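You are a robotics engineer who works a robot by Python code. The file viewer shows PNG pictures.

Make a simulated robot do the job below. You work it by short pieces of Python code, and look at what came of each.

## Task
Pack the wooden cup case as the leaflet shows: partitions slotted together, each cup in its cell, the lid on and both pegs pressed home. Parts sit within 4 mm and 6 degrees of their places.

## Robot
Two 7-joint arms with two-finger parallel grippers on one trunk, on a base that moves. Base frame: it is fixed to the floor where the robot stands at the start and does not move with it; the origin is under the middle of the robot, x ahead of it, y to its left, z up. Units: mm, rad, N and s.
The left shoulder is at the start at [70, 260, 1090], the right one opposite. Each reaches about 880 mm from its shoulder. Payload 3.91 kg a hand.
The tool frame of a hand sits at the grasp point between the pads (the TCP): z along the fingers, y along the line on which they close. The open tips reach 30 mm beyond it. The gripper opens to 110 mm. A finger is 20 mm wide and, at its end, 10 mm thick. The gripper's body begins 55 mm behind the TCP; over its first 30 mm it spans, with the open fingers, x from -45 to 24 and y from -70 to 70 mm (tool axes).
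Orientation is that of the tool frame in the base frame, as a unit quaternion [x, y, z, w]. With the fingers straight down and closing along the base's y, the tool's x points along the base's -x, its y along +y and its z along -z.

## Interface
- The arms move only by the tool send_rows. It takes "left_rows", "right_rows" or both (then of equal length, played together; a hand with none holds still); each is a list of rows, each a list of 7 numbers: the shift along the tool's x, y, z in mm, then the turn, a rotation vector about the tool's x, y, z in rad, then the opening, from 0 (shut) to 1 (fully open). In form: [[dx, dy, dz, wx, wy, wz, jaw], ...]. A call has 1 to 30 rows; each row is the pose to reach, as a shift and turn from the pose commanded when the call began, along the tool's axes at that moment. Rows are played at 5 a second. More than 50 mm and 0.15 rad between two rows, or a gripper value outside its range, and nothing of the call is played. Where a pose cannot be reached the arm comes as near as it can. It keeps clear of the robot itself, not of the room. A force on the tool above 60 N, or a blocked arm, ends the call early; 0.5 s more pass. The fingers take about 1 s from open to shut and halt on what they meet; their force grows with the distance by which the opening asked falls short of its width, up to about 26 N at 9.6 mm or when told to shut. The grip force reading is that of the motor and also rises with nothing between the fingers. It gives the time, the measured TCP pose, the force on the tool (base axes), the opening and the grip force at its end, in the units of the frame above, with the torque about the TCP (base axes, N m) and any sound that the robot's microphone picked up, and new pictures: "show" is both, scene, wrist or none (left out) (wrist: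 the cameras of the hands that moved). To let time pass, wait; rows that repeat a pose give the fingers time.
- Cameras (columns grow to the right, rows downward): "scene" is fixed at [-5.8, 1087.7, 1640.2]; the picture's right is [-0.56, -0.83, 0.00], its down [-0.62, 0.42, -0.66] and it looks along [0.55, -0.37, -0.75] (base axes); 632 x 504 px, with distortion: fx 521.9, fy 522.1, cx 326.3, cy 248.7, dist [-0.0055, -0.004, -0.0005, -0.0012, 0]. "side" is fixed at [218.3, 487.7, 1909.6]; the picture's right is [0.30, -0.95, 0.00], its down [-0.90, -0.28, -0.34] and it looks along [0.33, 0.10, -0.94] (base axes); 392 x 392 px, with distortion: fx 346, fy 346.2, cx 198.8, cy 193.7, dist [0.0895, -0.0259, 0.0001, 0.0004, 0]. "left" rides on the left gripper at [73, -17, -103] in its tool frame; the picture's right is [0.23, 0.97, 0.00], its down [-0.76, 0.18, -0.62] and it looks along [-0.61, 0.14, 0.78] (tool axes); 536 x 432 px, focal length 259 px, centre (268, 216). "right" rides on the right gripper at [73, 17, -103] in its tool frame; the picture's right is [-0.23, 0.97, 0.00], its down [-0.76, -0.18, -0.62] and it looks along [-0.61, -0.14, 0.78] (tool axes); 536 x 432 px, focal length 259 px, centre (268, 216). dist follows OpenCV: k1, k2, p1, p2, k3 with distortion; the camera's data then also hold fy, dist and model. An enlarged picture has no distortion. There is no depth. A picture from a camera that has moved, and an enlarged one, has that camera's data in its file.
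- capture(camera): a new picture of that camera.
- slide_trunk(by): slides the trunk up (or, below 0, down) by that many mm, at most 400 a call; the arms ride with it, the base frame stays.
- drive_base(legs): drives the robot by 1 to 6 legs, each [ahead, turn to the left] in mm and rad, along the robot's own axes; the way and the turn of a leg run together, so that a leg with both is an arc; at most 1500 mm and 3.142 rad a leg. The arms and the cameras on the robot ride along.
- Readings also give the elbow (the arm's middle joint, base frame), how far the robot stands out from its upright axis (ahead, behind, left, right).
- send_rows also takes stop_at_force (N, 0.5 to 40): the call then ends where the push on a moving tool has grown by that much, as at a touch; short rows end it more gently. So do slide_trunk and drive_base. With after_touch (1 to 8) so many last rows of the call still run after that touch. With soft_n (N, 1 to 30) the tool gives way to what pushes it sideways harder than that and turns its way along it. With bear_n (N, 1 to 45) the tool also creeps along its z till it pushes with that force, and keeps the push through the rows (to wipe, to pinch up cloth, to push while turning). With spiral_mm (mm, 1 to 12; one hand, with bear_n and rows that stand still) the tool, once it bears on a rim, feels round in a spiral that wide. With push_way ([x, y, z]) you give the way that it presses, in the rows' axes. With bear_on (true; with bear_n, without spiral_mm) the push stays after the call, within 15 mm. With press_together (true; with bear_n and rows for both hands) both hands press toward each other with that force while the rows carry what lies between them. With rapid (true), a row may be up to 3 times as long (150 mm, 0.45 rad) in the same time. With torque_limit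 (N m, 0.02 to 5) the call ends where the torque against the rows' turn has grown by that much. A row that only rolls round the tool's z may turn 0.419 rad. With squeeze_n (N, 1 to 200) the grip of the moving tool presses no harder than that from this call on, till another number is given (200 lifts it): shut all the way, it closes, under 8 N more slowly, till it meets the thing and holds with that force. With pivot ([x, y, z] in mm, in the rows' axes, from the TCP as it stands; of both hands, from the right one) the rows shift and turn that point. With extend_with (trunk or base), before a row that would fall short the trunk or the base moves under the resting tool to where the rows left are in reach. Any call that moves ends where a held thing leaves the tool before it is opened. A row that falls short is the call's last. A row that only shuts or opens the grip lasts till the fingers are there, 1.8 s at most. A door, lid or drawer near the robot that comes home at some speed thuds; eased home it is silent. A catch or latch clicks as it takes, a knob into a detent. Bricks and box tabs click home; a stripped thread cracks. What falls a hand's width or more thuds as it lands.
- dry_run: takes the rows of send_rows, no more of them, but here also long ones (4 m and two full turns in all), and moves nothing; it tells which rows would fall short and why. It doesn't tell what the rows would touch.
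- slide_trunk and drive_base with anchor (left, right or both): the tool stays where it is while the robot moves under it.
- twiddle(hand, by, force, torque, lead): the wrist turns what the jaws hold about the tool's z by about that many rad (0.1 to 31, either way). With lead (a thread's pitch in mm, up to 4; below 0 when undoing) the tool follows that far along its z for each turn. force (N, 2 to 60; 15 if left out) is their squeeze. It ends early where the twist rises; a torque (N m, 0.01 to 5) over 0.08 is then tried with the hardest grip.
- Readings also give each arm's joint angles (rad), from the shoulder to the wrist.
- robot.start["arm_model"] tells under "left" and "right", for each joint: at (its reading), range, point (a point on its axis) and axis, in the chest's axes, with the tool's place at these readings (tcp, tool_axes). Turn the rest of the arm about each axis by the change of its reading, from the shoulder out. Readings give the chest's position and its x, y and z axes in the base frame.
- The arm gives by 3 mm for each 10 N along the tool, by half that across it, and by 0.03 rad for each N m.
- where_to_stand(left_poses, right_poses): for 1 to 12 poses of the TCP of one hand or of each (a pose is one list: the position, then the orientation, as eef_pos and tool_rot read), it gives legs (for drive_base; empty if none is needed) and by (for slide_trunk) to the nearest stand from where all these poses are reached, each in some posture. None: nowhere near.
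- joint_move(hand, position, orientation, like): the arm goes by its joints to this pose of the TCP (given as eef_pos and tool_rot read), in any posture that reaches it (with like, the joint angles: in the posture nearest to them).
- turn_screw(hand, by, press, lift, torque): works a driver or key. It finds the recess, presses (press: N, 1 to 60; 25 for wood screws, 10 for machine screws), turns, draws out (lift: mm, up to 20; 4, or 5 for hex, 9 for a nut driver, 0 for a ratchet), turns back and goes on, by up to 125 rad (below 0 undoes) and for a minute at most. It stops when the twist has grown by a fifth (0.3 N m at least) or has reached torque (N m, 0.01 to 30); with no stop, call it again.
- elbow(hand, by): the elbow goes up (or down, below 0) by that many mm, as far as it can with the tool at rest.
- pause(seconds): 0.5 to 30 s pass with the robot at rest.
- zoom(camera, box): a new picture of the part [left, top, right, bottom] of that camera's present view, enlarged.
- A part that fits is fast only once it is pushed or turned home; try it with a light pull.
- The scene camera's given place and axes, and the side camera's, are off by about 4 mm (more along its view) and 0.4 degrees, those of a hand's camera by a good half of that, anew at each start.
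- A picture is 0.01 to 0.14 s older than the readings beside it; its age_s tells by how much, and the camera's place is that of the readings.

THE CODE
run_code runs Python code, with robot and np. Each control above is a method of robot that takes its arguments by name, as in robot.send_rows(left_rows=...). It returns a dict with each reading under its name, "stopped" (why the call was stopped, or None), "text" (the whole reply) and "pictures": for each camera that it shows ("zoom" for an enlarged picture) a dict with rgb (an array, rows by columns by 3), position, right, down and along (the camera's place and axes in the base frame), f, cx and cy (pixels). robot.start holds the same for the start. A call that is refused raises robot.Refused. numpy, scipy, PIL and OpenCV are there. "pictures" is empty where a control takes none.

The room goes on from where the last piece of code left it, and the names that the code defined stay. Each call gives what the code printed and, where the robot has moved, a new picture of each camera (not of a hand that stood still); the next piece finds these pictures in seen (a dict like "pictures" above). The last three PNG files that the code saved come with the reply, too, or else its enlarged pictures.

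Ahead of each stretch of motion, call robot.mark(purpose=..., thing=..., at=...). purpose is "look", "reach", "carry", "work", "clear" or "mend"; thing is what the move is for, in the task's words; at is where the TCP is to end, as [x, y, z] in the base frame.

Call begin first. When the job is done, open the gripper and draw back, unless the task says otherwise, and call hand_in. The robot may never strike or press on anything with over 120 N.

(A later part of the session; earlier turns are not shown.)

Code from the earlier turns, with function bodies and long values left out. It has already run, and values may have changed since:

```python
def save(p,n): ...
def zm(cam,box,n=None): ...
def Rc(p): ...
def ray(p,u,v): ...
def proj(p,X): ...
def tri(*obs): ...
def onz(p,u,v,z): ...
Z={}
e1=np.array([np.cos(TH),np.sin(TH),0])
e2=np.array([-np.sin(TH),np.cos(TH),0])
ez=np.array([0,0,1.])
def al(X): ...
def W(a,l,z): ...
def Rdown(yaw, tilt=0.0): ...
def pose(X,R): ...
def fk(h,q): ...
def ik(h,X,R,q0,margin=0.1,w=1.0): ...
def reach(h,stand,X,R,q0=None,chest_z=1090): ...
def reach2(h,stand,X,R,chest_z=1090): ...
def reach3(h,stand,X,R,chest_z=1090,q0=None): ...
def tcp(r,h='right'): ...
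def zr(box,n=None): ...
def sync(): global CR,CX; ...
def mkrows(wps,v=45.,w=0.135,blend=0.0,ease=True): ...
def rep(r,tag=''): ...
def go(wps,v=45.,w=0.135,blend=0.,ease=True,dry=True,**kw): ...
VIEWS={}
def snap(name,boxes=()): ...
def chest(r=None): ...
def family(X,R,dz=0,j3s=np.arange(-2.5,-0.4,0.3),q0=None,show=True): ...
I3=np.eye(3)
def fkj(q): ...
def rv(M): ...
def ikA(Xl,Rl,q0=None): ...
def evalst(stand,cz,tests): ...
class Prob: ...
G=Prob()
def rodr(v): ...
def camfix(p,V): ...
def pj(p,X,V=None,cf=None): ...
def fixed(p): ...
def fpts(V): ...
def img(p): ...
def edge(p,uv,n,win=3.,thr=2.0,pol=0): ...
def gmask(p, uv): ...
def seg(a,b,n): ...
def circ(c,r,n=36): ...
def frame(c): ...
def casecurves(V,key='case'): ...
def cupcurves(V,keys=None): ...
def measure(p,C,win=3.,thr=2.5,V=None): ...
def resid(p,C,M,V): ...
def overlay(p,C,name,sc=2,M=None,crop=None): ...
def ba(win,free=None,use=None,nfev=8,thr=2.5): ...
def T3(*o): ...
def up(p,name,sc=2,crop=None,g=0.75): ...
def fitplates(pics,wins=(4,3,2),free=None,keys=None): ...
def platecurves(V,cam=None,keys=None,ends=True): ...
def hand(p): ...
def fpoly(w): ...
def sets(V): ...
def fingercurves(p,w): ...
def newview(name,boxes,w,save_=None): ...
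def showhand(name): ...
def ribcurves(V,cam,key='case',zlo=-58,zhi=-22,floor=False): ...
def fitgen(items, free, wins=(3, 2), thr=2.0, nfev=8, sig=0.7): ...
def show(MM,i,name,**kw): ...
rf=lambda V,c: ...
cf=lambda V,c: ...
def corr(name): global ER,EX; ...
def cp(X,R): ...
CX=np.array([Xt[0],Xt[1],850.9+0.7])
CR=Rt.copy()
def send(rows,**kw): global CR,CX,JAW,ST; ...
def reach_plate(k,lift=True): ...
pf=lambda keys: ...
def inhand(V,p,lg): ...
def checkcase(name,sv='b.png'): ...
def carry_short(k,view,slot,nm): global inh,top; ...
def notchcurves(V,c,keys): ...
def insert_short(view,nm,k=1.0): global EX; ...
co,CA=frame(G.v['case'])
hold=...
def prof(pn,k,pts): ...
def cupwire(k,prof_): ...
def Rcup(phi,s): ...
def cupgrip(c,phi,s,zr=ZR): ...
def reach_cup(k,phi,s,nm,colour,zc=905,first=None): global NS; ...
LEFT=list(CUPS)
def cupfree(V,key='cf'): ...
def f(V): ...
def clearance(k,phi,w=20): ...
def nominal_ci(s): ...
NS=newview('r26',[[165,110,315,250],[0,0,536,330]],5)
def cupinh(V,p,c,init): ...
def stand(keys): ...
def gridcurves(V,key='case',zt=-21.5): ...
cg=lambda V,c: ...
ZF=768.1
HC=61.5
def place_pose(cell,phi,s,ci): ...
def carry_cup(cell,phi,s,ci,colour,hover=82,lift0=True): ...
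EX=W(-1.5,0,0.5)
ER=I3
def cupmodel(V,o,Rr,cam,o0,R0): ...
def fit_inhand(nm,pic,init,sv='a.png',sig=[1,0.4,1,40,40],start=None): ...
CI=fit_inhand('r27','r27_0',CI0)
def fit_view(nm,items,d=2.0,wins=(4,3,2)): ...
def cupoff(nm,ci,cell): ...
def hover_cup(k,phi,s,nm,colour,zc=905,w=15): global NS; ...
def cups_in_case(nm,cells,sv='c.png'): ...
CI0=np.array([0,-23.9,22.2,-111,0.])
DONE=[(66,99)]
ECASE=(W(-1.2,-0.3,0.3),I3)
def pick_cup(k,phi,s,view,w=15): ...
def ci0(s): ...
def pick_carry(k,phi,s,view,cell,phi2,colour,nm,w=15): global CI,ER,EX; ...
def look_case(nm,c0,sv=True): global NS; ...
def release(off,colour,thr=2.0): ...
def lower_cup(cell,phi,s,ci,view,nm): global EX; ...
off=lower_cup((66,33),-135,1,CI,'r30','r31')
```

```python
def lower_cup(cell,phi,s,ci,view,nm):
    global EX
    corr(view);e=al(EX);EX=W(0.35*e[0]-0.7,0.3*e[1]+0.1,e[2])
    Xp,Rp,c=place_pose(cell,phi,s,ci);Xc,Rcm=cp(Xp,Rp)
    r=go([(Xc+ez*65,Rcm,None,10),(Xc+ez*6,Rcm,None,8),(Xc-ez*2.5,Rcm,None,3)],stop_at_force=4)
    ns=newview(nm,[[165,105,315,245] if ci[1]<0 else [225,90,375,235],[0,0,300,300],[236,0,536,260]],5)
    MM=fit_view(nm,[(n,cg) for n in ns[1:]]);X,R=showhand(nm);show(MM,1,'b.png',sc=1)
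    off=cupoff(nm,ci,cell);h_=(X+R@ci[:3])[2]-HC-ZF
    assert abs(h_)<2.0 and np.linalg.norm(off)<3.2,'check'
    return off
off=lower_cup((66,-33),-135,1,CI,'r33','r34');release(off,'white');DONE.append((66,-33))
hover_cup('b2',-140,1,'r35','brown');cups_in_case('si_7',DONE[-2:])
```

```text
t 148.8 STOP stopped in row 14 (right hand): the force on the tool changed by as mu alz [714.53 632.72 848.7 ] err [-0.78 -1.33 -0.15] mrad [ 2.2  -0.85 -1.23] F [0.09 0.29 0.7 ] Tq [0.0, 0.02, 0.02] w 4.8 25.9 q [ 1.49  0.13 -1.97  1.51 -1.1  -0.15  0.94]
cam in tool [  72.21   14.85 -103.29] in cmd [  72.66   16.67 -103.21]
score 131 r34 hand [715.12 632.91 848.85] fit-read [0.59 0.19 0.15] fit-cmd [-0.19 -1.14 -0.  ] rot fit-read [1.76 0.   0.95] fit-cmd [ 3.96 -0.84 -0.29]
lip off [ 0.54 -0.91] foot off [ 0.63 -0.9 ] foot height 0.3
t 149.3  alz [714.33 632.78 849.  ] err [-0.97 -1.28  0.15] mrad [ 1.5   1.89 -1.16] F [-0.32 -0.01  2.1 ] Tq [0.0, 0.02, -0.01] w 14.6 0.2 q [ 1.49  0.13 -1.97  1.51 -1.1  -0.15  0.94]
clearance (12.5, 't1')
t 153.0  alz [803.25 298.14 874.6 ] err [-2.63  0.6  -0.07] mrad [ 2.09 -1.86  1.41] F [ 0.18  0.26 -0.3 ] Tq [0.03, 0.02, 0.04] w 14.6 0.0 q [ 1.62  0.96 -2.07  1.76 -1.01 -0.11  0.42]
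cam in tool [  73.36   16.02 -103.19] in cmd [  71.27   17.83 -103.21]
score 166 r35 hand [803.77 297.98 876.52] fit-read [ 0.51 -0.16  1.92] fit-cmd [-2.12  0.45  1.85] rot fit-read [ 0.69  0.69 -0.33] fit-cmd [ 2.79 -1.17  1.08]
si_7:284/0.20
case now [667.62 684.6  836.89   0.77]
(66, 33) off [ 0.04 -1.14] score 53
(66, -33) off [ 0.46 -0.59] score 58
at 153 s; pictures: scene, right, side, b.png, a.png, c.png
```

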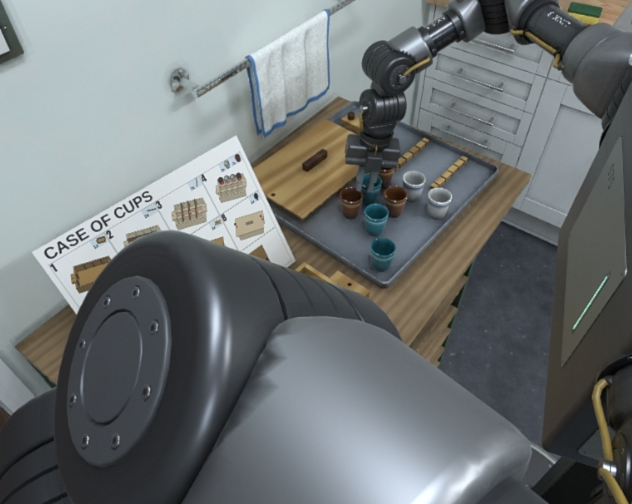

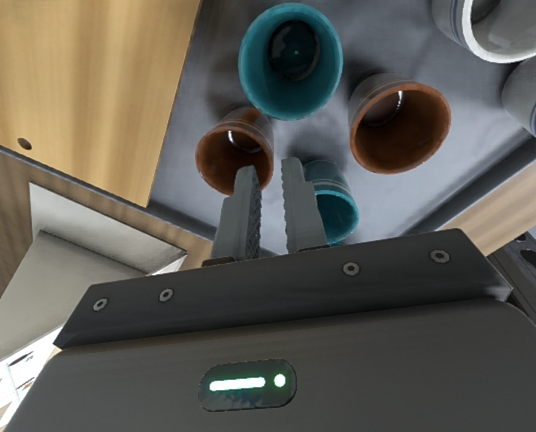

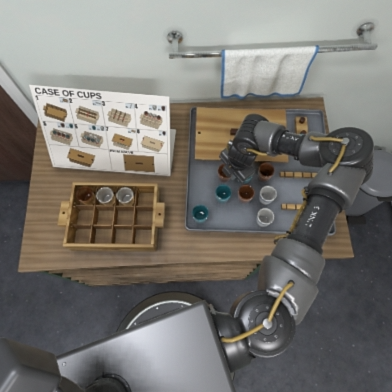

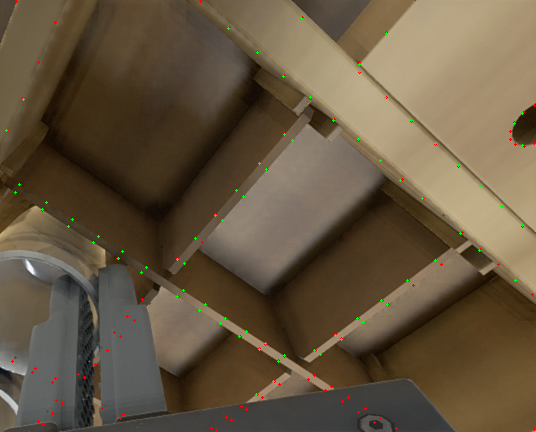

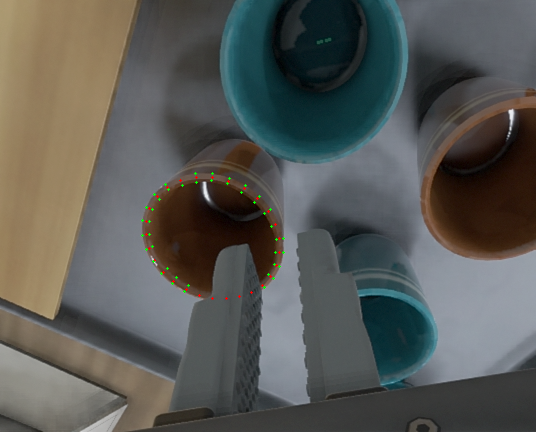

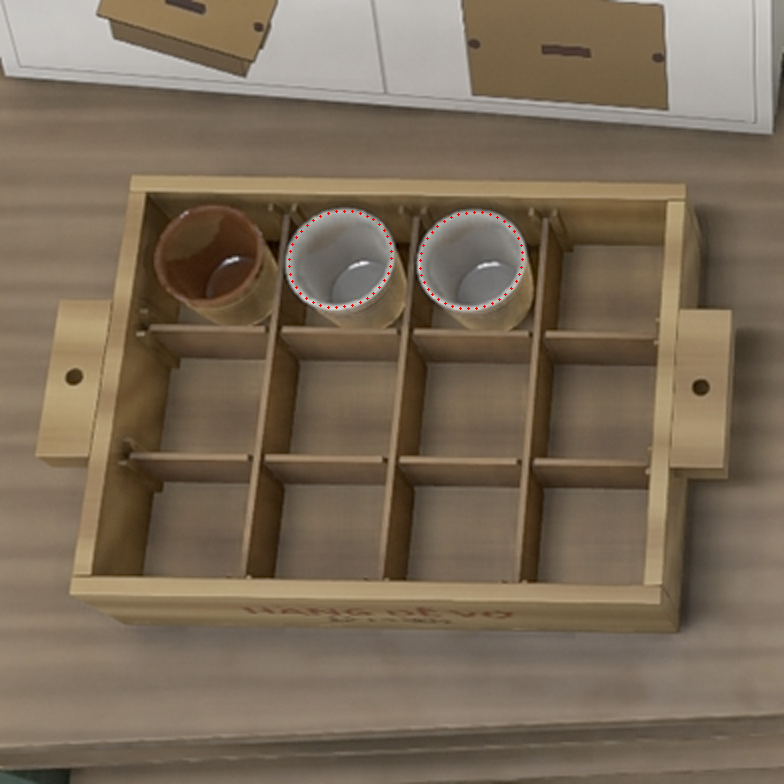

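```python
def pick_cup(k,phi,s,view,w=15):
    global EX
    corr(view);EX=EX*0.6+W(-0.25,0.2,0);Xg,Rg=cupgrip(G.v['c_'+k],phi,s);Xc,Rcm=cp(Xg,Rg)
    r=go([(Xc-Rg[:,2]*22,Rcm,w,6),(Xc,Rcm,w,8)],stop_at_force=5)
    assert not r['stopped'],'touched'
    r=send(hold(1,0));assert 3<r['right_gripper_width']<7
    LEFT.remove(k)
pick_carry('b2',-140,1,'r35',(66,-99),-170,'brown','r36')
```

```text
t 154.8  alz [810.14 301.32 843.2 ] err [ 0.21  2.14 -0.58] mrad [ 4.88 -3.03  2.49] F [-0.25 -0.13  0.  ] Tq [0.02, -0.03, -0.02] w 14.6 0.1 q [ 1.54  0.93 -2.07  1.69 -0.95 -0.12  0.38]
t 155.7  alz [810.2  301.51 843.  ] err [ 0.26  2.34 -0.78] mrad [ 4.88 -3.03  2.49] F [-0.4 -0.3  0.3] Tq [0.01, -0.03, -0.01] w 4.6 25.9 q [ 1.54  0.93 -2.07  1.69 -0.95 -0.12  0.38]
t 159.0  alz [709.34 581.06 931.2 ] err [ 0.3  -0.28  0.44] mrad [-0.29 -2.34  3.36] F [ 0.32  0.01 -0.3 ] Tq [0.02, 0.02, 0.03] w 4.7 26.5 q [ 1.67  0.24 -1.94  1.8  -1.23 -0.1   1.71]
cam in tool [  72.5    15.44 -102.35] in cmd [  72.85   15.12 -102.75]
score 263 r36 hand [709.3  580.89 930.47] fit-read [-0.04 -0.17 -0.73] fit-cmd [ 0.27 -0.45 -0.28] rot fit-read [-0.   -1.84 -1.72] fit-cmd [-0.3  -4.18  1.64]
r36_0:69/0.41
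in hand [   0.28  -23.93   22.33 -114.91   -8.82] init [   0.   -23.9   22.2 -111.     0. ] sd [0.08 0.08 0.18 1.73 1.25]
lip off [ 67.64 -99.38] foot off [ 67.57 -98.9 ] foot height 81.4
at 159 s; pictures: scene, right, side, b.png, a.png
```

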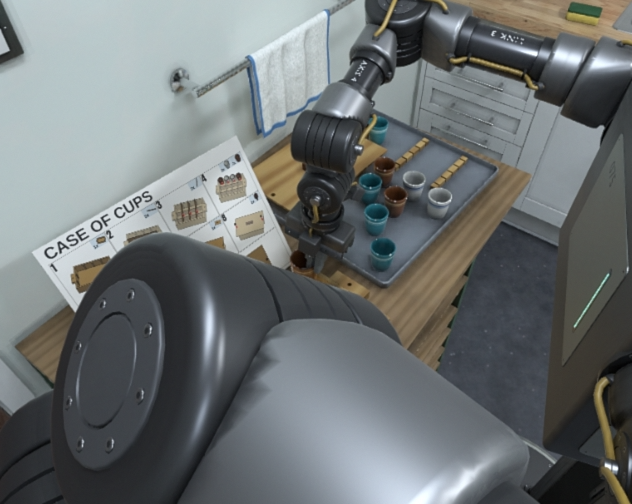

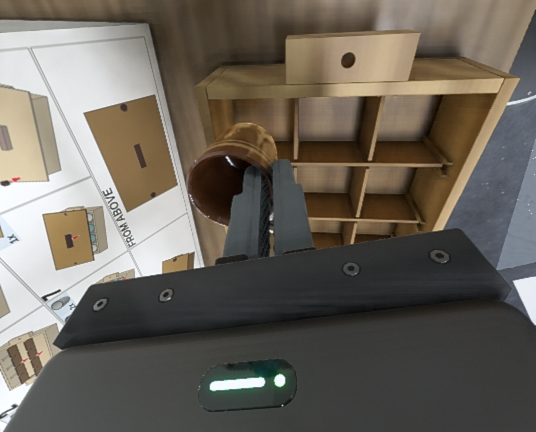

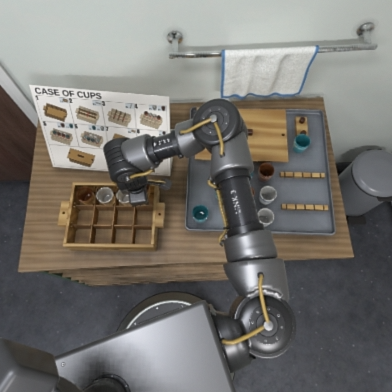

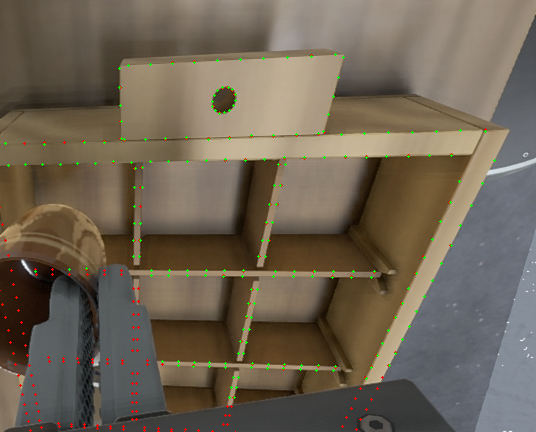

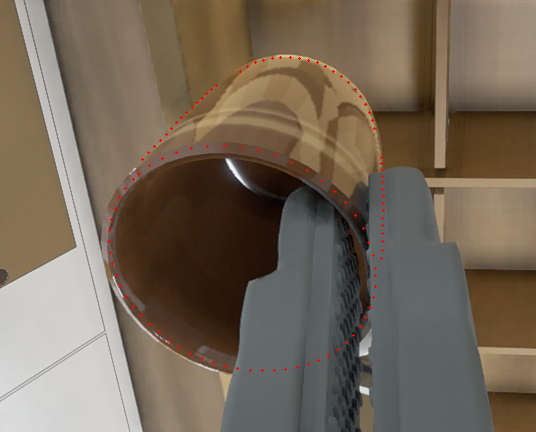

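```python
off=lower_cup((66,-99),-170,1,CI,'r36','r37');release(off,'brown');DONE.append((66,-99))
hover_cup('t3',-140,1,'r38','teal');cups_in_case('si_8',DONE[-2:])
zm('side',[42,118,112,156],'b.png')
```

```text
t 163.1  alz [706.96 580.41 847.8 ] err [-1.28 -1.08  0.99] mrad [-1.38 -6.28  4.97] F [0.84 1.42 0.8 ] Tq [0.03, 0.01, -0.02] w 4.7 25.8 q [ 1.51  0.21 -2.02  1.68 -1.13 -0.22  1.63]
cam in tool [  70.04   16.18 -103.68] in cmd [  70.78   17.77 -104.85]
score 133 r37 hand [706.69 581.4  848.58] fit-read [-0.27  0.98  0.78] fit-cmd [-1.55 -0.1   1.76] rot fit-read [ 2.07 -0.56  0.26] fit-cmd [ 0.69 -6.85  5.22]
lip off [-0.91  0.03] foot off [-0.74  0.09] foot height -0.4
t 163.7  alz [705.75 580.56 849.1 ] err [-2.49 -0.93  2.29] mrad [-1.38 -6.28  4.97] F [ 0.78 -0.54  0.9 ] Tq [-0.01, 0.0, 0.01] w 14.5 0.0 q [ 1.51  0.21 -2.02  1.68 -1.13 -0.22  1.64]
clearance (75.8, 't2')
t 166.7  alz [654.05 381.03 873.5 ] err [-2.03 -1.01 -1.19] mrad [ 1.88 -1.99  5.81] F [-0.38 -0.93  0.1 ] Tq [0.01, -0.03, 0.02] w 14.5 0.1 q [ 1.57  0.78 -2.1   2.27 -1.09 -0.43  1.05]
cam in tool [  72.37   16.13 -102.88] in cmd [  72.01   18.31 -101.84]
score 63 r38 hand [654.25 381.18 875.04] fit-read [0.2  0.15 1.54] fit-cmd [-1.83 -0.86  0.35] rot fit-read [-2.54 -1.89 -1.52] fit-cmd [-0.66 -3.87  4.29]
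si_8:284/0.20
case now [667.61 684.61 836.89   0.8 ]
(66, -33) off [ 0.46 -0.57] score 58
(66, -99) off [-2.11 -0.55] score 54
at 167 s; pictures: scene, right, side, a.png, c.png, b.png
```

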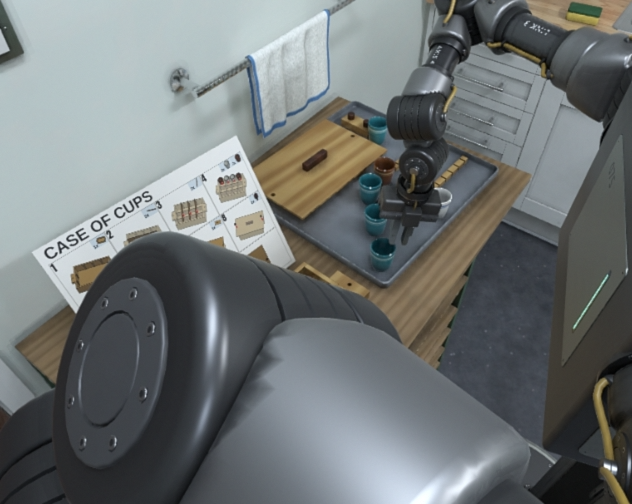

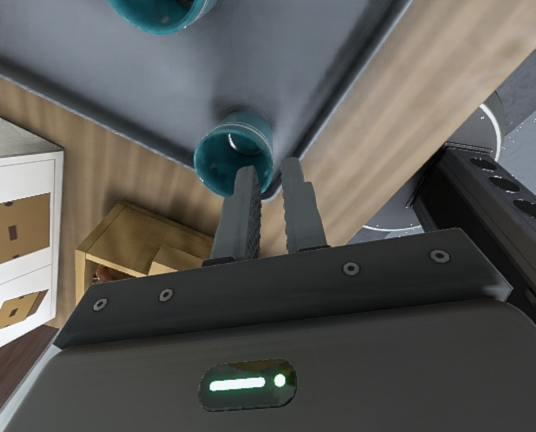

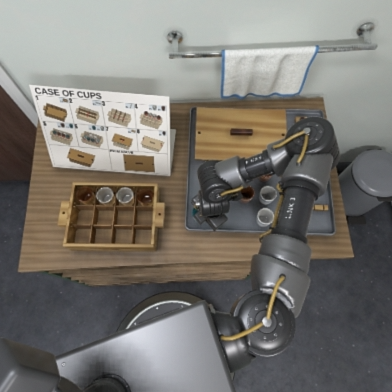

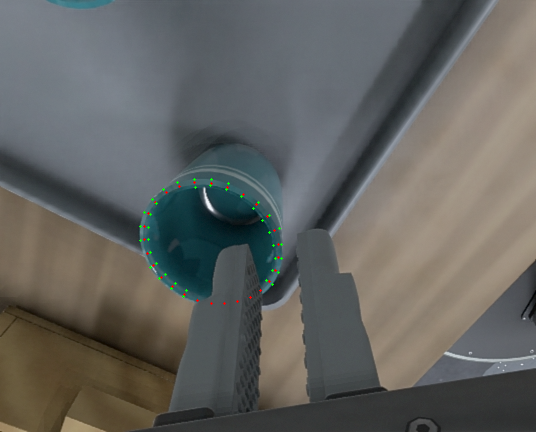

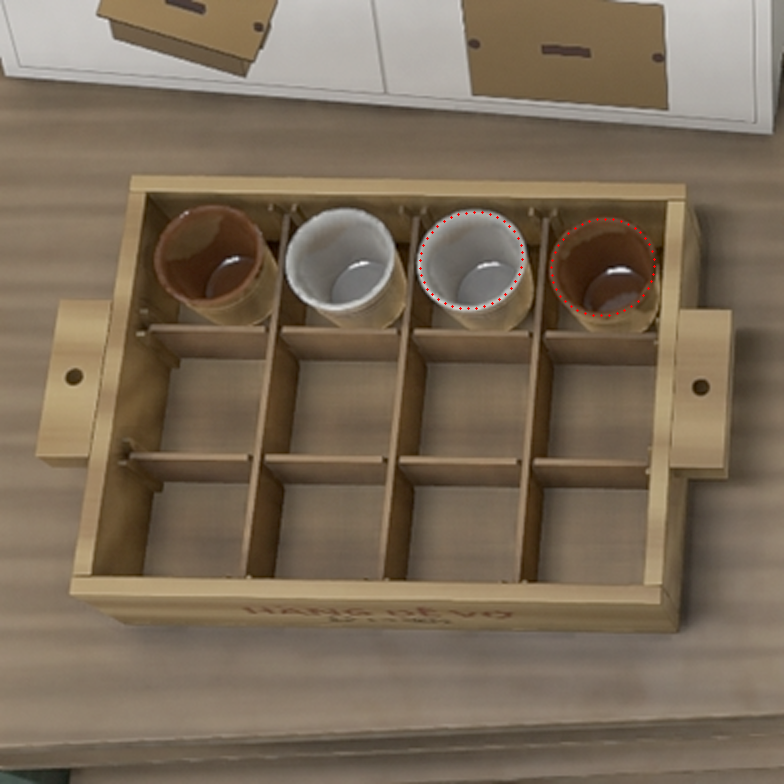

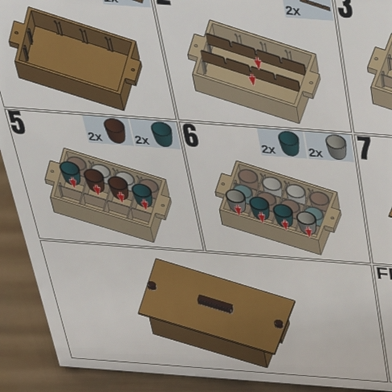

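```python
pick_carry('t3',-140,1,'r38',(0,99),-135,'teal','r39')
```

```text
t 168.6  alz [660.27 382.32 844.1 ] err [ 0.32 -2.14 -0.58] mrad [-2.75 -5.   -0.78] F [ 0.53  0.37 -0.7 ] Tq [-0.01, 0.0, -0.03] w 14.5 0.2 q [ 1.5   0.77 -2.1   2.19 -1.04 -0.46  0.98]
t 169.1  alz [660.33 382.51 844.1 ] err [ 0.37 -1.95 -0.58] mrad [-2.18 -7.76 -0.85] F [0.2  0.67 0.5 ] Tq [-0.02, -0.03, 0.02] w 4.8 26.1 q [ 1.5   0.77 -2.1   2.19 -1.04 -0.47  0.98]
t 173.2  alz [647.16 764.79 930.9 ] err [-3.03 -0.53  0.13] mrad [-2.7  -1.49 -0.47] F [-0.17  1.2  -0.1 ] Tq [-0.01, 0.03, 0.03] w 4.6 25.8 q [ 1.68 -0.23 -1.96  1.34 -1.15  0.1   1.16]
cam in tool [  74.03   15.52 -104.92] in cmd [  71.94   17.93 -105.57]
score 238 r39 hand [648.21 764.61 932.03] fit-read [ 1.05 -0.18  1.13] fit-cmd [-1.98 -0.71  1.26] rot fit-read [ 1.02 -1.3   0.06] fit-cmd [-1.67 -2.79 -0.42]
r39_0:72/0.46
in hand [   0.47  -23.86   23.   -113.31  -17.42] init [   0.   -23.9   22.2 -111.     0. ] sd [0.07 0.07 0.17 1.74 1.26]
lip off [-0.35 98.26] foot off [-1.03 98.81] foot height 82.2
at 173 s; pictures: scene, right, side, b.png, a.png
```

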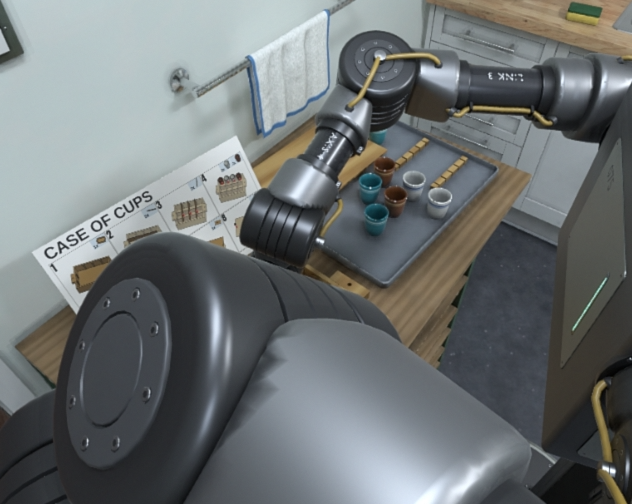

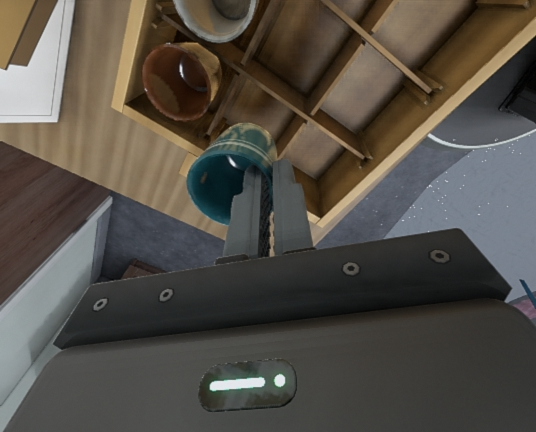

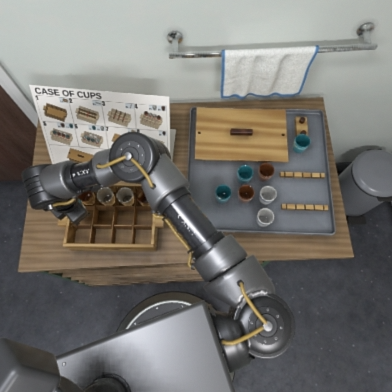

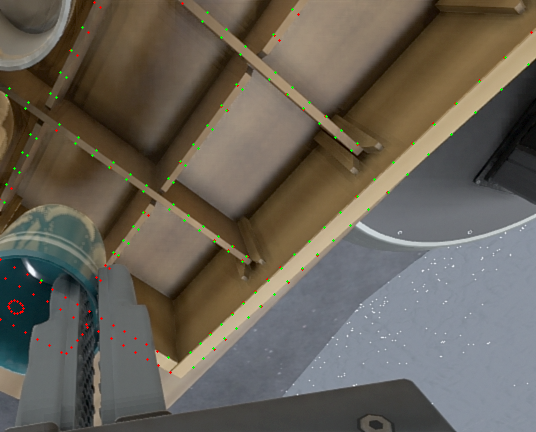

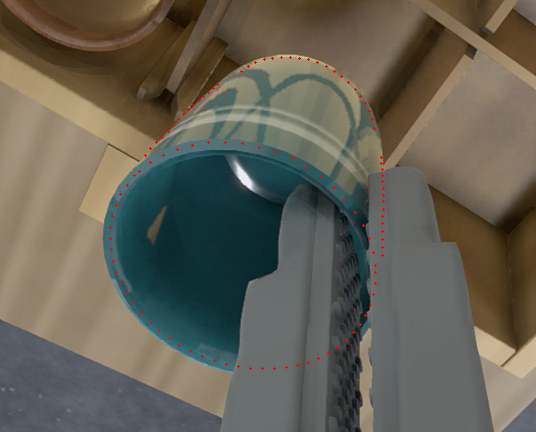

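```python
off=lower_cup((0,99),-135,1,CI,'r39','r40');release(off,'teal');DONE.append((0,99))
hover_cup('b4',-145,1,'r41','brown');cups_in_case('si_9',DONE[-2:])
```

```text
t 177.5 STOP stopped in row 14 (right hand): the force on the tool changed by as mu alz [647.34 765.05 848.1 ] err [-2.38 -0.6   1.27] mrad [ 4.62 -0.98 -0.38] F [ 0.13 -0.25  0.3 ] Tq [-0.04, -0.02, -0.03] w 4.6 25.6 q [ 1.52 -0.27 -2.06  1.21 -1.06  0.01  1.08]
cam in tool [  73.63   14.83 -104.18] in cmd [  72.64   17.24 -105.45]
score 167 r40 hand [648.4  765.43 848.34] fit-read [1.06 0.38 0.24] fit-cmd [-1.31 -0.22  1.51] rot fit-read [-1.   -2.13 -0.67] fit-cmd [ 3.62 -3.11 -1.05]
lip off [ 0.1  -0.02] foot off [0.12 0.3 ] foot height -1.3
t 178.4  alz [648.85 765.54 848.4 ] err [-0.87 -0.11  1.57] mrad [ 7.19 -4.71 -2.83] F [2.81 0.32 2.1 ] Tq [0.03, -0.06, 0.02] w 14.1 0.0 q [ 1.52 -0.27 -2.06  1.21 -1.06  0.    1.08]
clearance (21.2, 'w2')
t 183.1  alz [727.47 231.   875.1 ] err [-0.62 -0.1   0.45] mrad [-0.68  5.54  2.62] F [ 0.81 -0.45 -1.  ] Tq [-0.01, -0.02, 0.01] w 14.5 0.1 q [ 1.65  1.22 -2.12  2.04 -1.03 -0.23  0.49]
cam in tool [  71.96   16.24 -104.87] in cmd [  72.02   16.06 -105.25]
score 196 r41 hand [726.44 230.41 877.23] fit-read [-1.02 -0.6   2.13] fit-cmd [-1.64 -0.7   2.58] rot fit-read [ 1.66 -2.24 -1.31] fit-cmd [0.98 3.3  1.31]
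si_9:284/0.20
case now [666.57 683.95 836.89   7.89]
(66, -99) off [-2.02 -0.52] score 55
(0, 99) off [ 0.33 -0.63] score 61
at 183 s; pictures: scene, right, side, b.png, a.png, c.png
```

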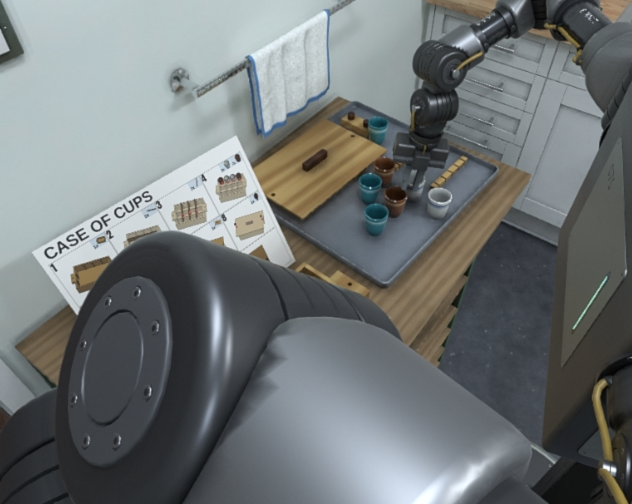

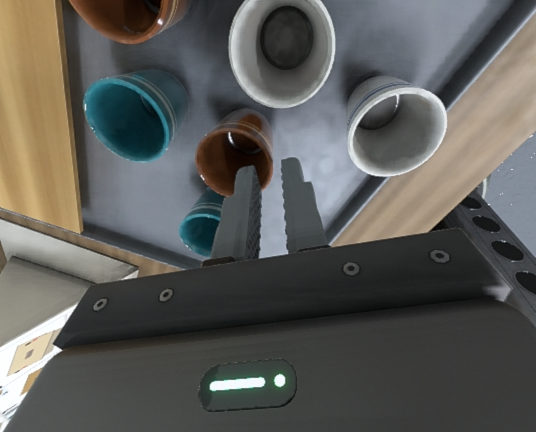

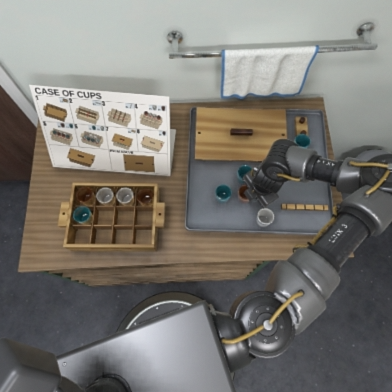

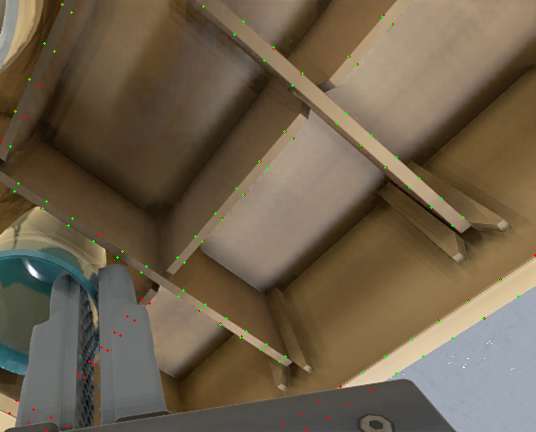

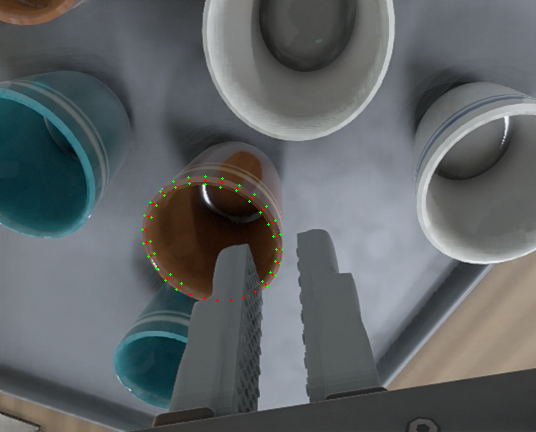

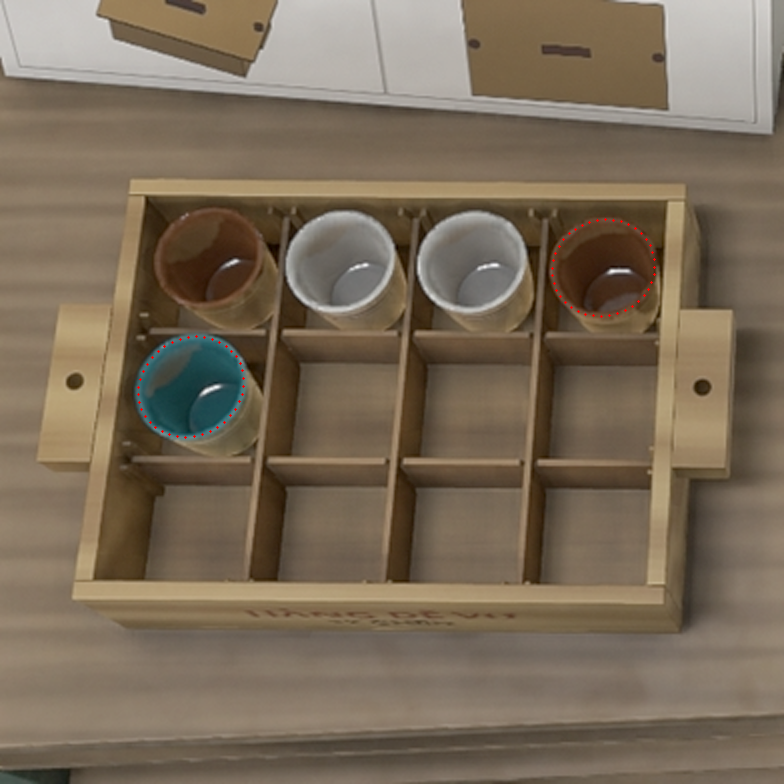

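```python
def upcase():
    global co,CA
    G.v['case']=G.v['case2'].copy();G.v['case'][2]=836.9;co,CA=frame(G.v['case'])
upcase()
DEP=10.5;CI0=np.array([0.4,-23.9,23.8,-112,-10.])
def ci0(s): return CI0*np.array([1,s,1,s,1])
def release(off,colour,thr=2.0):
    robot.mark(purpose='clear',thing=colour+' cup',at=[float(CX[0]),float(CX[1]),895.])
    if np.linalg.norm(off)>thr:
        d=CR.T@(-0.55*(off[0]*CA[0]+off[1]*CA[1])+0.5*ez);d=[float(x) for x in d]
        send([[*d,0,0,0,0.],[*d,0,0,0,0.],[*d,0,0,0,13/110.]])
    else: send(hold(1,13))
pick_carry('b4',-145,1,'r41',(0,33),-135,'brown','r42')
```

```text
t 184.9  alz [730.86 232.6  846.4 ] err [-1.02 -0.5   1.57] mrad [-0.16 -5.46  1.58] F [-0.32  1.03  0.2 ] Tq [0.0, 0.01, 0.0] w 14.5 0.0 q [ 1.56  1.19 -2.13  1.98 -0.94 -0.28  0.45]
t 185.6  alz [731.91 234.38 846.9 ] err [0.03 1.28 2.07] mrad [-1.69 -4.37  0.88] F [ 0.12  0.07 -0.3 ] Tq [-0.02, 0.01, -0.02] w 5.0 25.7 q [ 1.56  1.19 -2.13  1.98 -0.95 -0.27  0.45]
t 189.8  alz [646.91 700.2  932.1 ] err [-1.49  1.19 -0.24] mrad [ 5.04  0.8  -0.06] F [-0.59  0.49 -0.9 ] Tq [-0.04, 0.04, 0.0] w 4.7 26.2 q [ 1.67 -0.05 -1.91  1.62 -1.19 -0.03  1.24]
cam in tool [  73.47   16.25 -104.22] in cmd [  71.99   16.84 -103.68]
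score 298 r42 hand [647.24 700.15 933.72] fit-read [ 0.33 -0.06  1.62] fit-cmd [-1.16  1.13  1.38] rot fit-read [-1.83 -2.66 -1.67] fit-cmd [ 3.21 -1.87 -1.73]
r42_0:73/0.42
in hand [   0.39  -24.08   24.92 -112.25  -18.69] init [   0.4  -23.9   23.8 -112.   -10. ] sd [0.08 0.09 0.21 1.82 1.2 ]
lip off [ 0.34 34.68] foot off [ 0.07 35.25] foot height 82.2
at 190 s; pictures: scene, right, side, b.png, a.png
```

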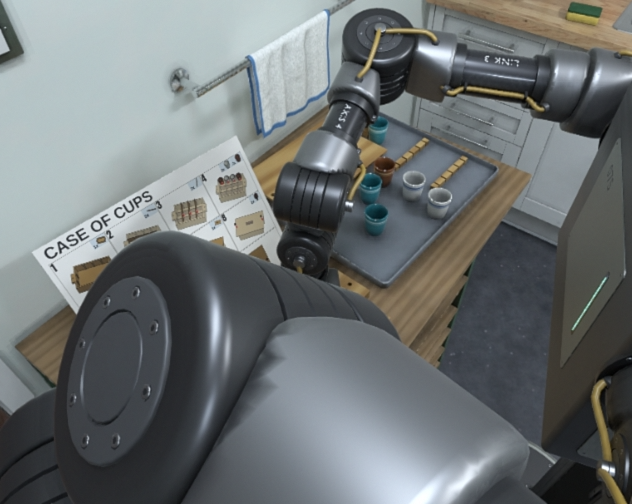

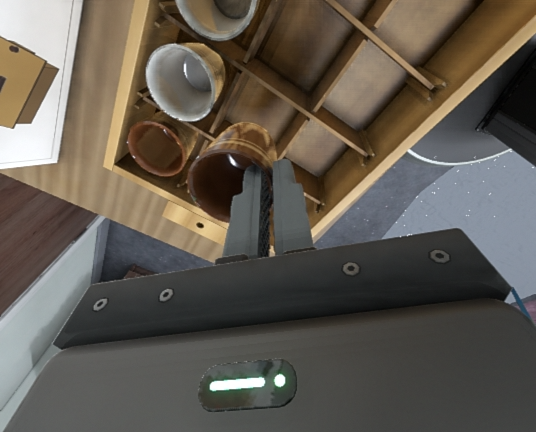

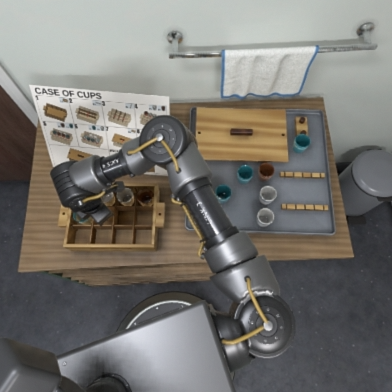

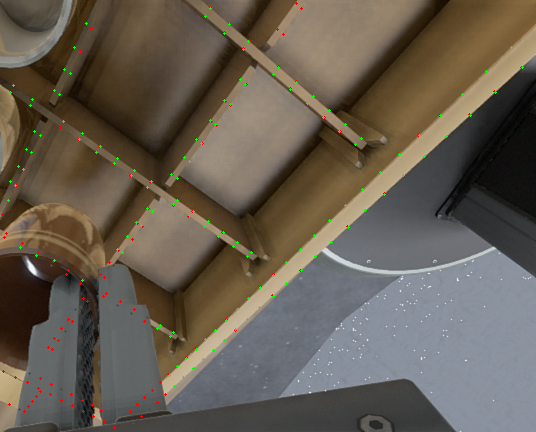

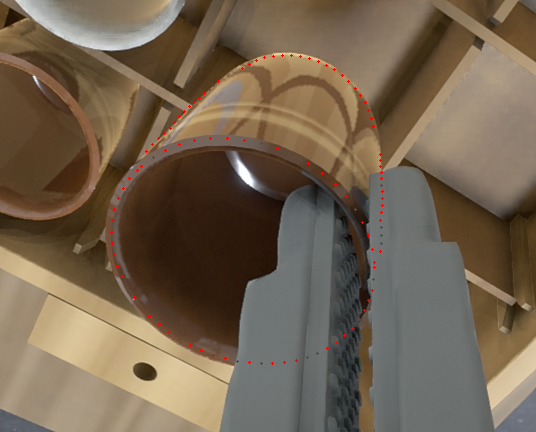

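```python
off=lower_cup((0,33),-135,1,CI,'r42','r43');release(off,'brown');DONE.append((0,33))
hover_cup('b3',-135,1,'r44','brown');cups_in_case('si_10',DONE[-2:]);upcase()
Z['r44_t4']=zr([100,0,400,200]);Z['r44_t4'].update(view='r44',poly=fpoly(15))
```

```text
t 194.2 STOP stopped in row 14 (right hand): the force on the tool changed by as mu alz [645.56 698.1  851.9 ] err [-2.39 -0.09  1.38] mrad [ 6.69  0.42 -1.8 ] F [-0.54 -0.78 -0.4 ] Tq [-0.04, 0.01, 0.0] w 4.7 25.6 q [ 1.51 -0.08 -2.    1.51 -1.12 -0.14  1.16]
cam in tool [  72.57   16.92 -102.22] in cmd [  71.41   19.13 -103.38]
score 195 r43 hand [645.38 698.47 851.78] fit-read [-0.18  0.37 -0.12] fit-cmd [-2.56  0.28  1.26] rot fit-read [-3.09 -2.36 -1.19] fit-cmd [ 3.61 -1.94 -2.99]
lip off [-1.44 -0.17] foot off [-1.43 -0.15] foot height 0.1
t 194.7  alz [645.42 698.35 851.6 ] err [-2.52  0.16  1.08] mrad [-0.04 -7.22 -2.84] F [0.47 0.17 0.1 ] Tq [0.01, -0.01, 0.01] w 12.8 0.0 q [ 1.52 -0.09 -2.    1.5  -1.12 -0.14  1.16]
clearance (25.7, 'w2')
t 199.3  alz [812.14 154.92 878.9 ] err [-1.2  -0.69  2.76] mrad [ 2.44 -2.65  1.62] F [ 0.61 -0.39 -0.8 ] Tq [-0.03, 0.04, 0.01] w 14.9 0.1 q [ 1.71  1.22 -2.17  1.62 -0.98  0.02 -0.04]
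cam in tool [  72.64   14.78 -103.73] in cmd [  72.3    16.05 -106.57]
score 114 r44 hand [812.48 155.38 880.19] fit-read [0.34 0.46 1.29] fit-cmd [-0.86 -0.23  4.05] rot fit-read [-0.94 -0.15  1.34] fit-cmd [ 1.5  -2.8   2.96]
si_10:284/0.20
case now [666.57 683.95 836.9    7.84]
(0, 99) off [ 0.32 -0.61] score 63
(0, 33) off [-1.31 -0.61] score 56
at 199 s; pictures: scene, right, side, b.png, a.png, c.png
```

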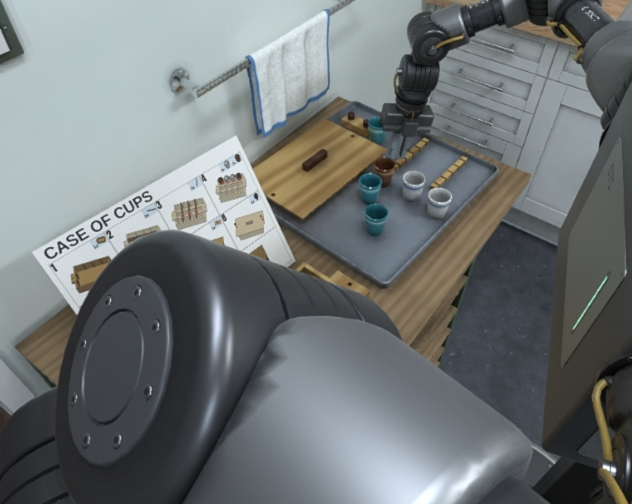

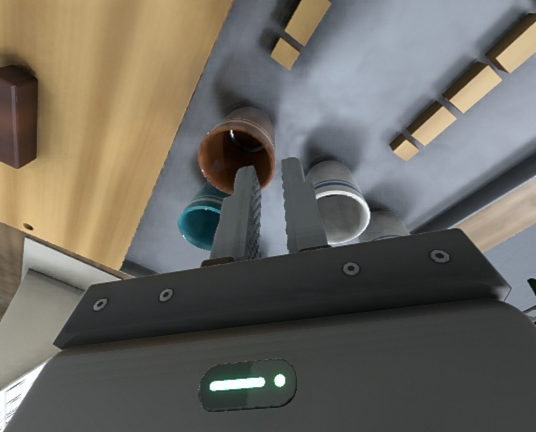

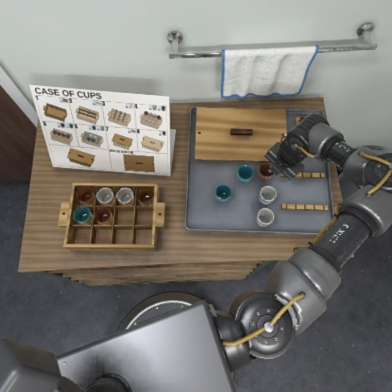

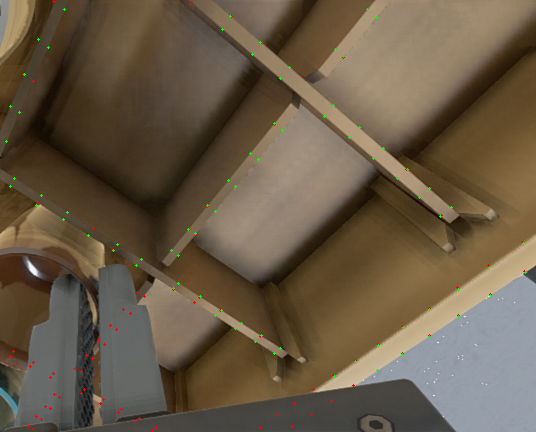

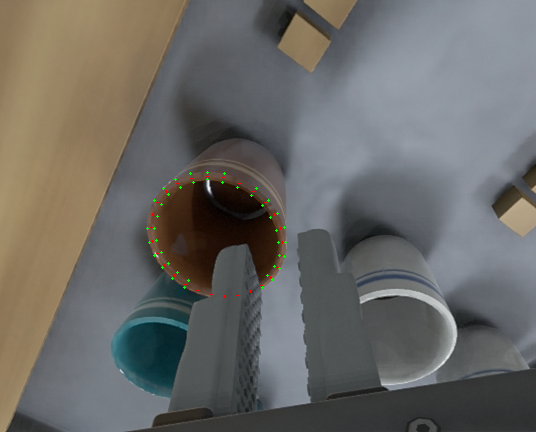

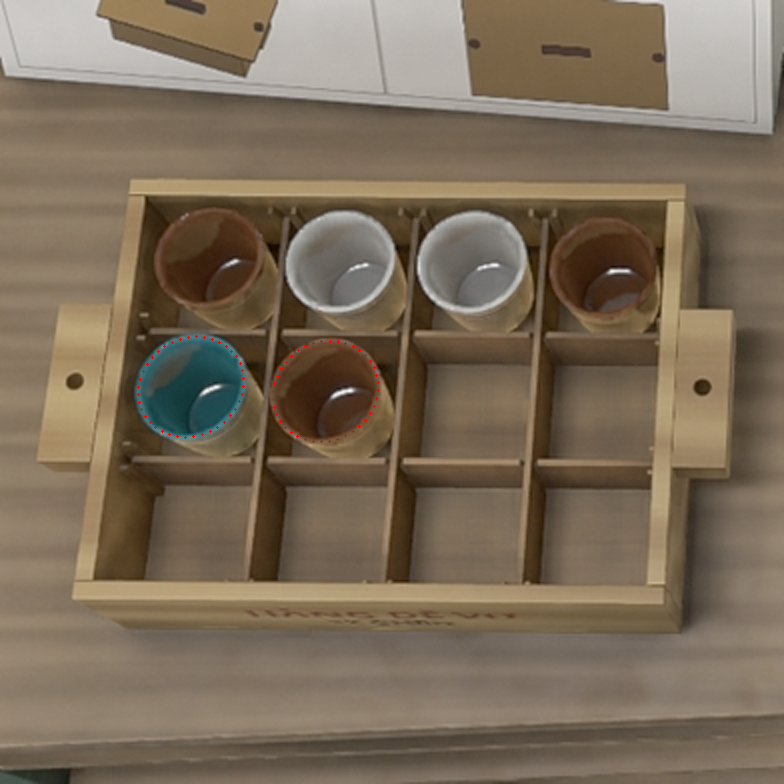

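```python
def pick_cup(k,phi,s,view,w=15):
    global EX
    corr(view);EX=EX*np.array([0.6,0.6,0.75])+W(-0.25,0.2,0.2);Xg,Rg=cupgrip(G.v['c_'+k],phi,s);Xc,Rcm=cp(Xg,Rg)
    r=go([(Xc-Rg[:,2]*22,Rcm,w,6),(Xc,Rcm,w,8)],stop_at_force=5)
    assert not r['stopped'],'touched'
    r=send(hold(1,0));assert 3<r['right_gripper_width']<7
    LEFT.remove(k)
pick_carry('b3',-135,1,'r44',(0,-33),-135,'brown','r45')
```

```text
t 201.2  alz [816.13 156.76 846.7 ] err [-0.32 -1.09  3.56] mrad [ 3.93 -5.45  4.58] F [0.51 0.68 0.2 ] Tq [0.01, -0.02, 0.0] w 14.9 0.1 q [ 1.58  1.19 -2.12  1.57 -0.92  0.01 -0.06]
t 202.0  alz [814.22 158.06 847.1 ] err [-2.23  0.2   3.96] mrad [ 1.45 -5.92 -1.84] F [-0.25 -0.13  0.2 ] Tq [-0.02, 0.02, -0.02] w 4.8 26.3 q [ 1.58  1.19 -2.12  1.57 -0.92  0.01 -0.05]
t 206.5  alz [646.11 633.79 932.3 ] err [-2.8   0.78 -0.04] mrad [ 3.96 -1.01  1.77] F [-0.4   0.75 -1.6 ] Tq [-0.01, 0.01, -0.01] w 4.7 25.7 q [ 1.69  0.1  -1.94  1.86 -1.18 -0.1   1.31]
cam in tool [  72.9    16.48 -102.31] in cmd [  70.62   18.16 -102.23]
score 325 r45 hand [646.11 634.55 931.72] fit-read [-0.    0.76 -0.58] fit-cmd [-2.81  1.53 -0.62] rot fit-read [-0.06 -2.39 -1.45] fit-cmd [ 3.9  -3.4   0.33]
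r45_0:73/0.38
in hand [   0.79  -24.02   24.42 -106.22  -12.33] init [   0.4  -23.9   23.8 -112.   -10. ] sd [0.08 0.08 0.2  1.81 1.21]
lip off [ -1.11 -31.21] foot off [ -0.74 -30.62] foot height 80.7
at 207 s; pictures: scene, right, side, b.png, a.png
```

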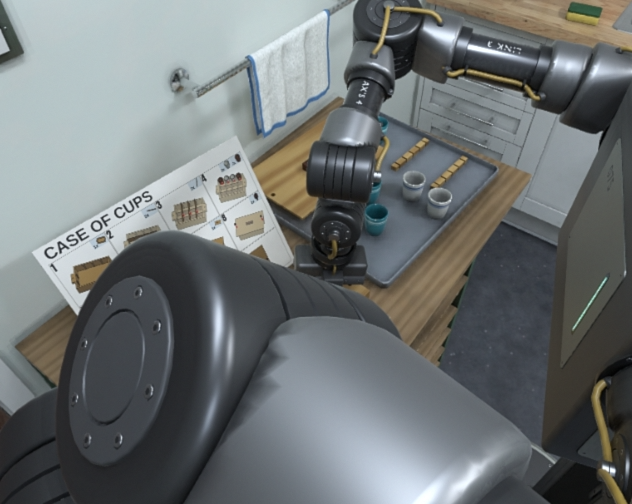

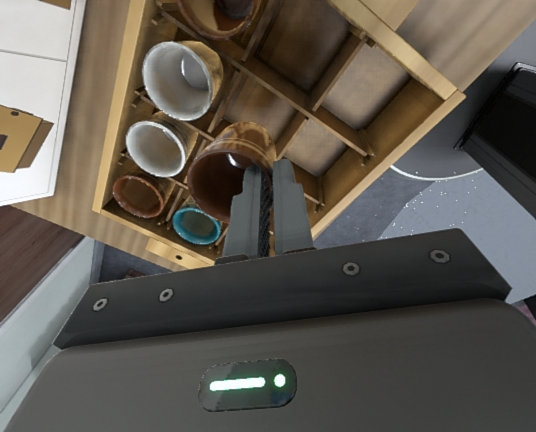

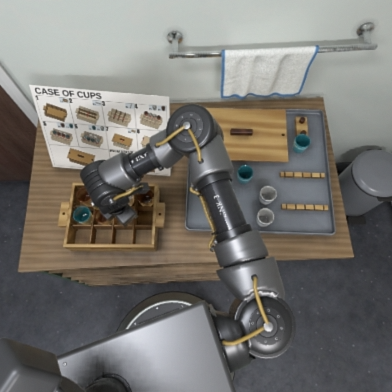

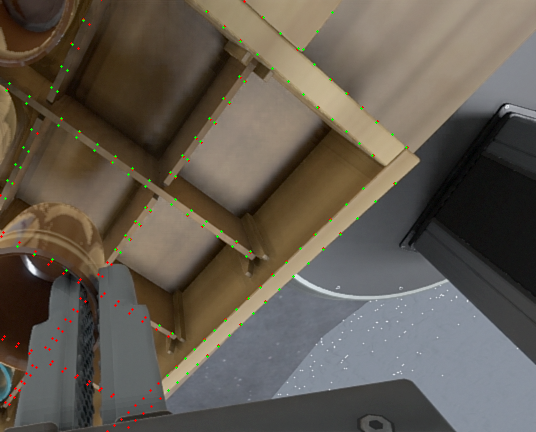

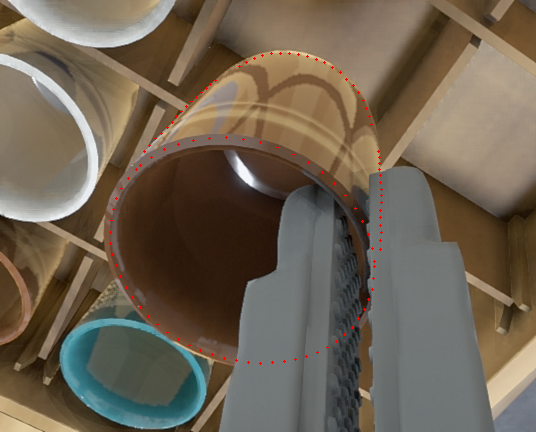

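```python
off=lower_cup((0,-33),-135,1,CI,'r45','r46');release(off,'brown');DONE.append((0,-33))
hover_cup('t2',-155,1,'r47','teal');cups_in_case('si_11',DONE[-2:]);upcase()
```

```text
t 211.1 STOP stopped in row 13 (right hand): the force on the tool changed by as mu alz [647.78 633.09 851.8 ] err [-1.25  0.67 -0.61] mrad [ 1.89 -6.96  3.71] F [ 0.21 -0.69  0.3 ] Tq [-0.01, -0.01, 0.0] w 4.7 25.7 q [ 1.55  0.07 -2.03  1.74 -1.09 -0.2   1.21]
cam in tool [  72.92   16.53 -102.79] in cmd [  71.29   17.35 -102.37]
score 210 r46 hand [647.87 632.61 851.64] fit-read [ 0.09 -0.48 -0.16] fit-cmd [-1.16  0.19 -0.77] rot fit-read [-0.76  0.46 -1.77] fit-cmd [ 1.12 -6.51  1.94]
lip off [ 0.56 -0.41] foot off [ 0.75 -0.59] foot height 0.3
t 211.8  alz [647.84 633.28 851.7 ] err [-1.19  0.86 -0.71] mrad [ 1.89 -6.96  3.71] F [ 0.06  0.19 -0.7 ] Tq [0.03, -0.02, -0.01] w 12.6 0.1 q [ 1.55  0.07 -2.03  1.74 -1.09 -0.2   1.21]
clearance (84.3, 't1')
t 215.2  alz [724.04 312.74 874.7 ] err [-0.55  0.32 -1.46] mrad [ 1.95 -3.27  7.01] F [-0.01  0.32  0.1 ] Tq [0.0, 0.01, -0.04] w 14.9 0.0 q [ 1.62  0.98 -2.11  2.08 -1.05 -0.29  0.93]
cam in tool [  71.71   17.39 -103.67] in cmd [  71.42   17.81 -102.11]
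score 80 r47 hand [723.44 311.76 876.01] fit-read [-0.6  -0.98  1.31] fit-cmd [-1.15 -0.66 -0.16] rot fit-read [ 0.28  1.33 -1.98] fit-cmd [ 2.24 -1.94  5.03]
si_11:284/0.19
case now [666.57 683.94 836.9    7.88]
(0, 33) off [-1.31 -0.58] score 56
(0, -33) off [ 0.98 -1.08] score 56
at 215 s; pictures: scene, right, side, b.png, a.png, c.png
```

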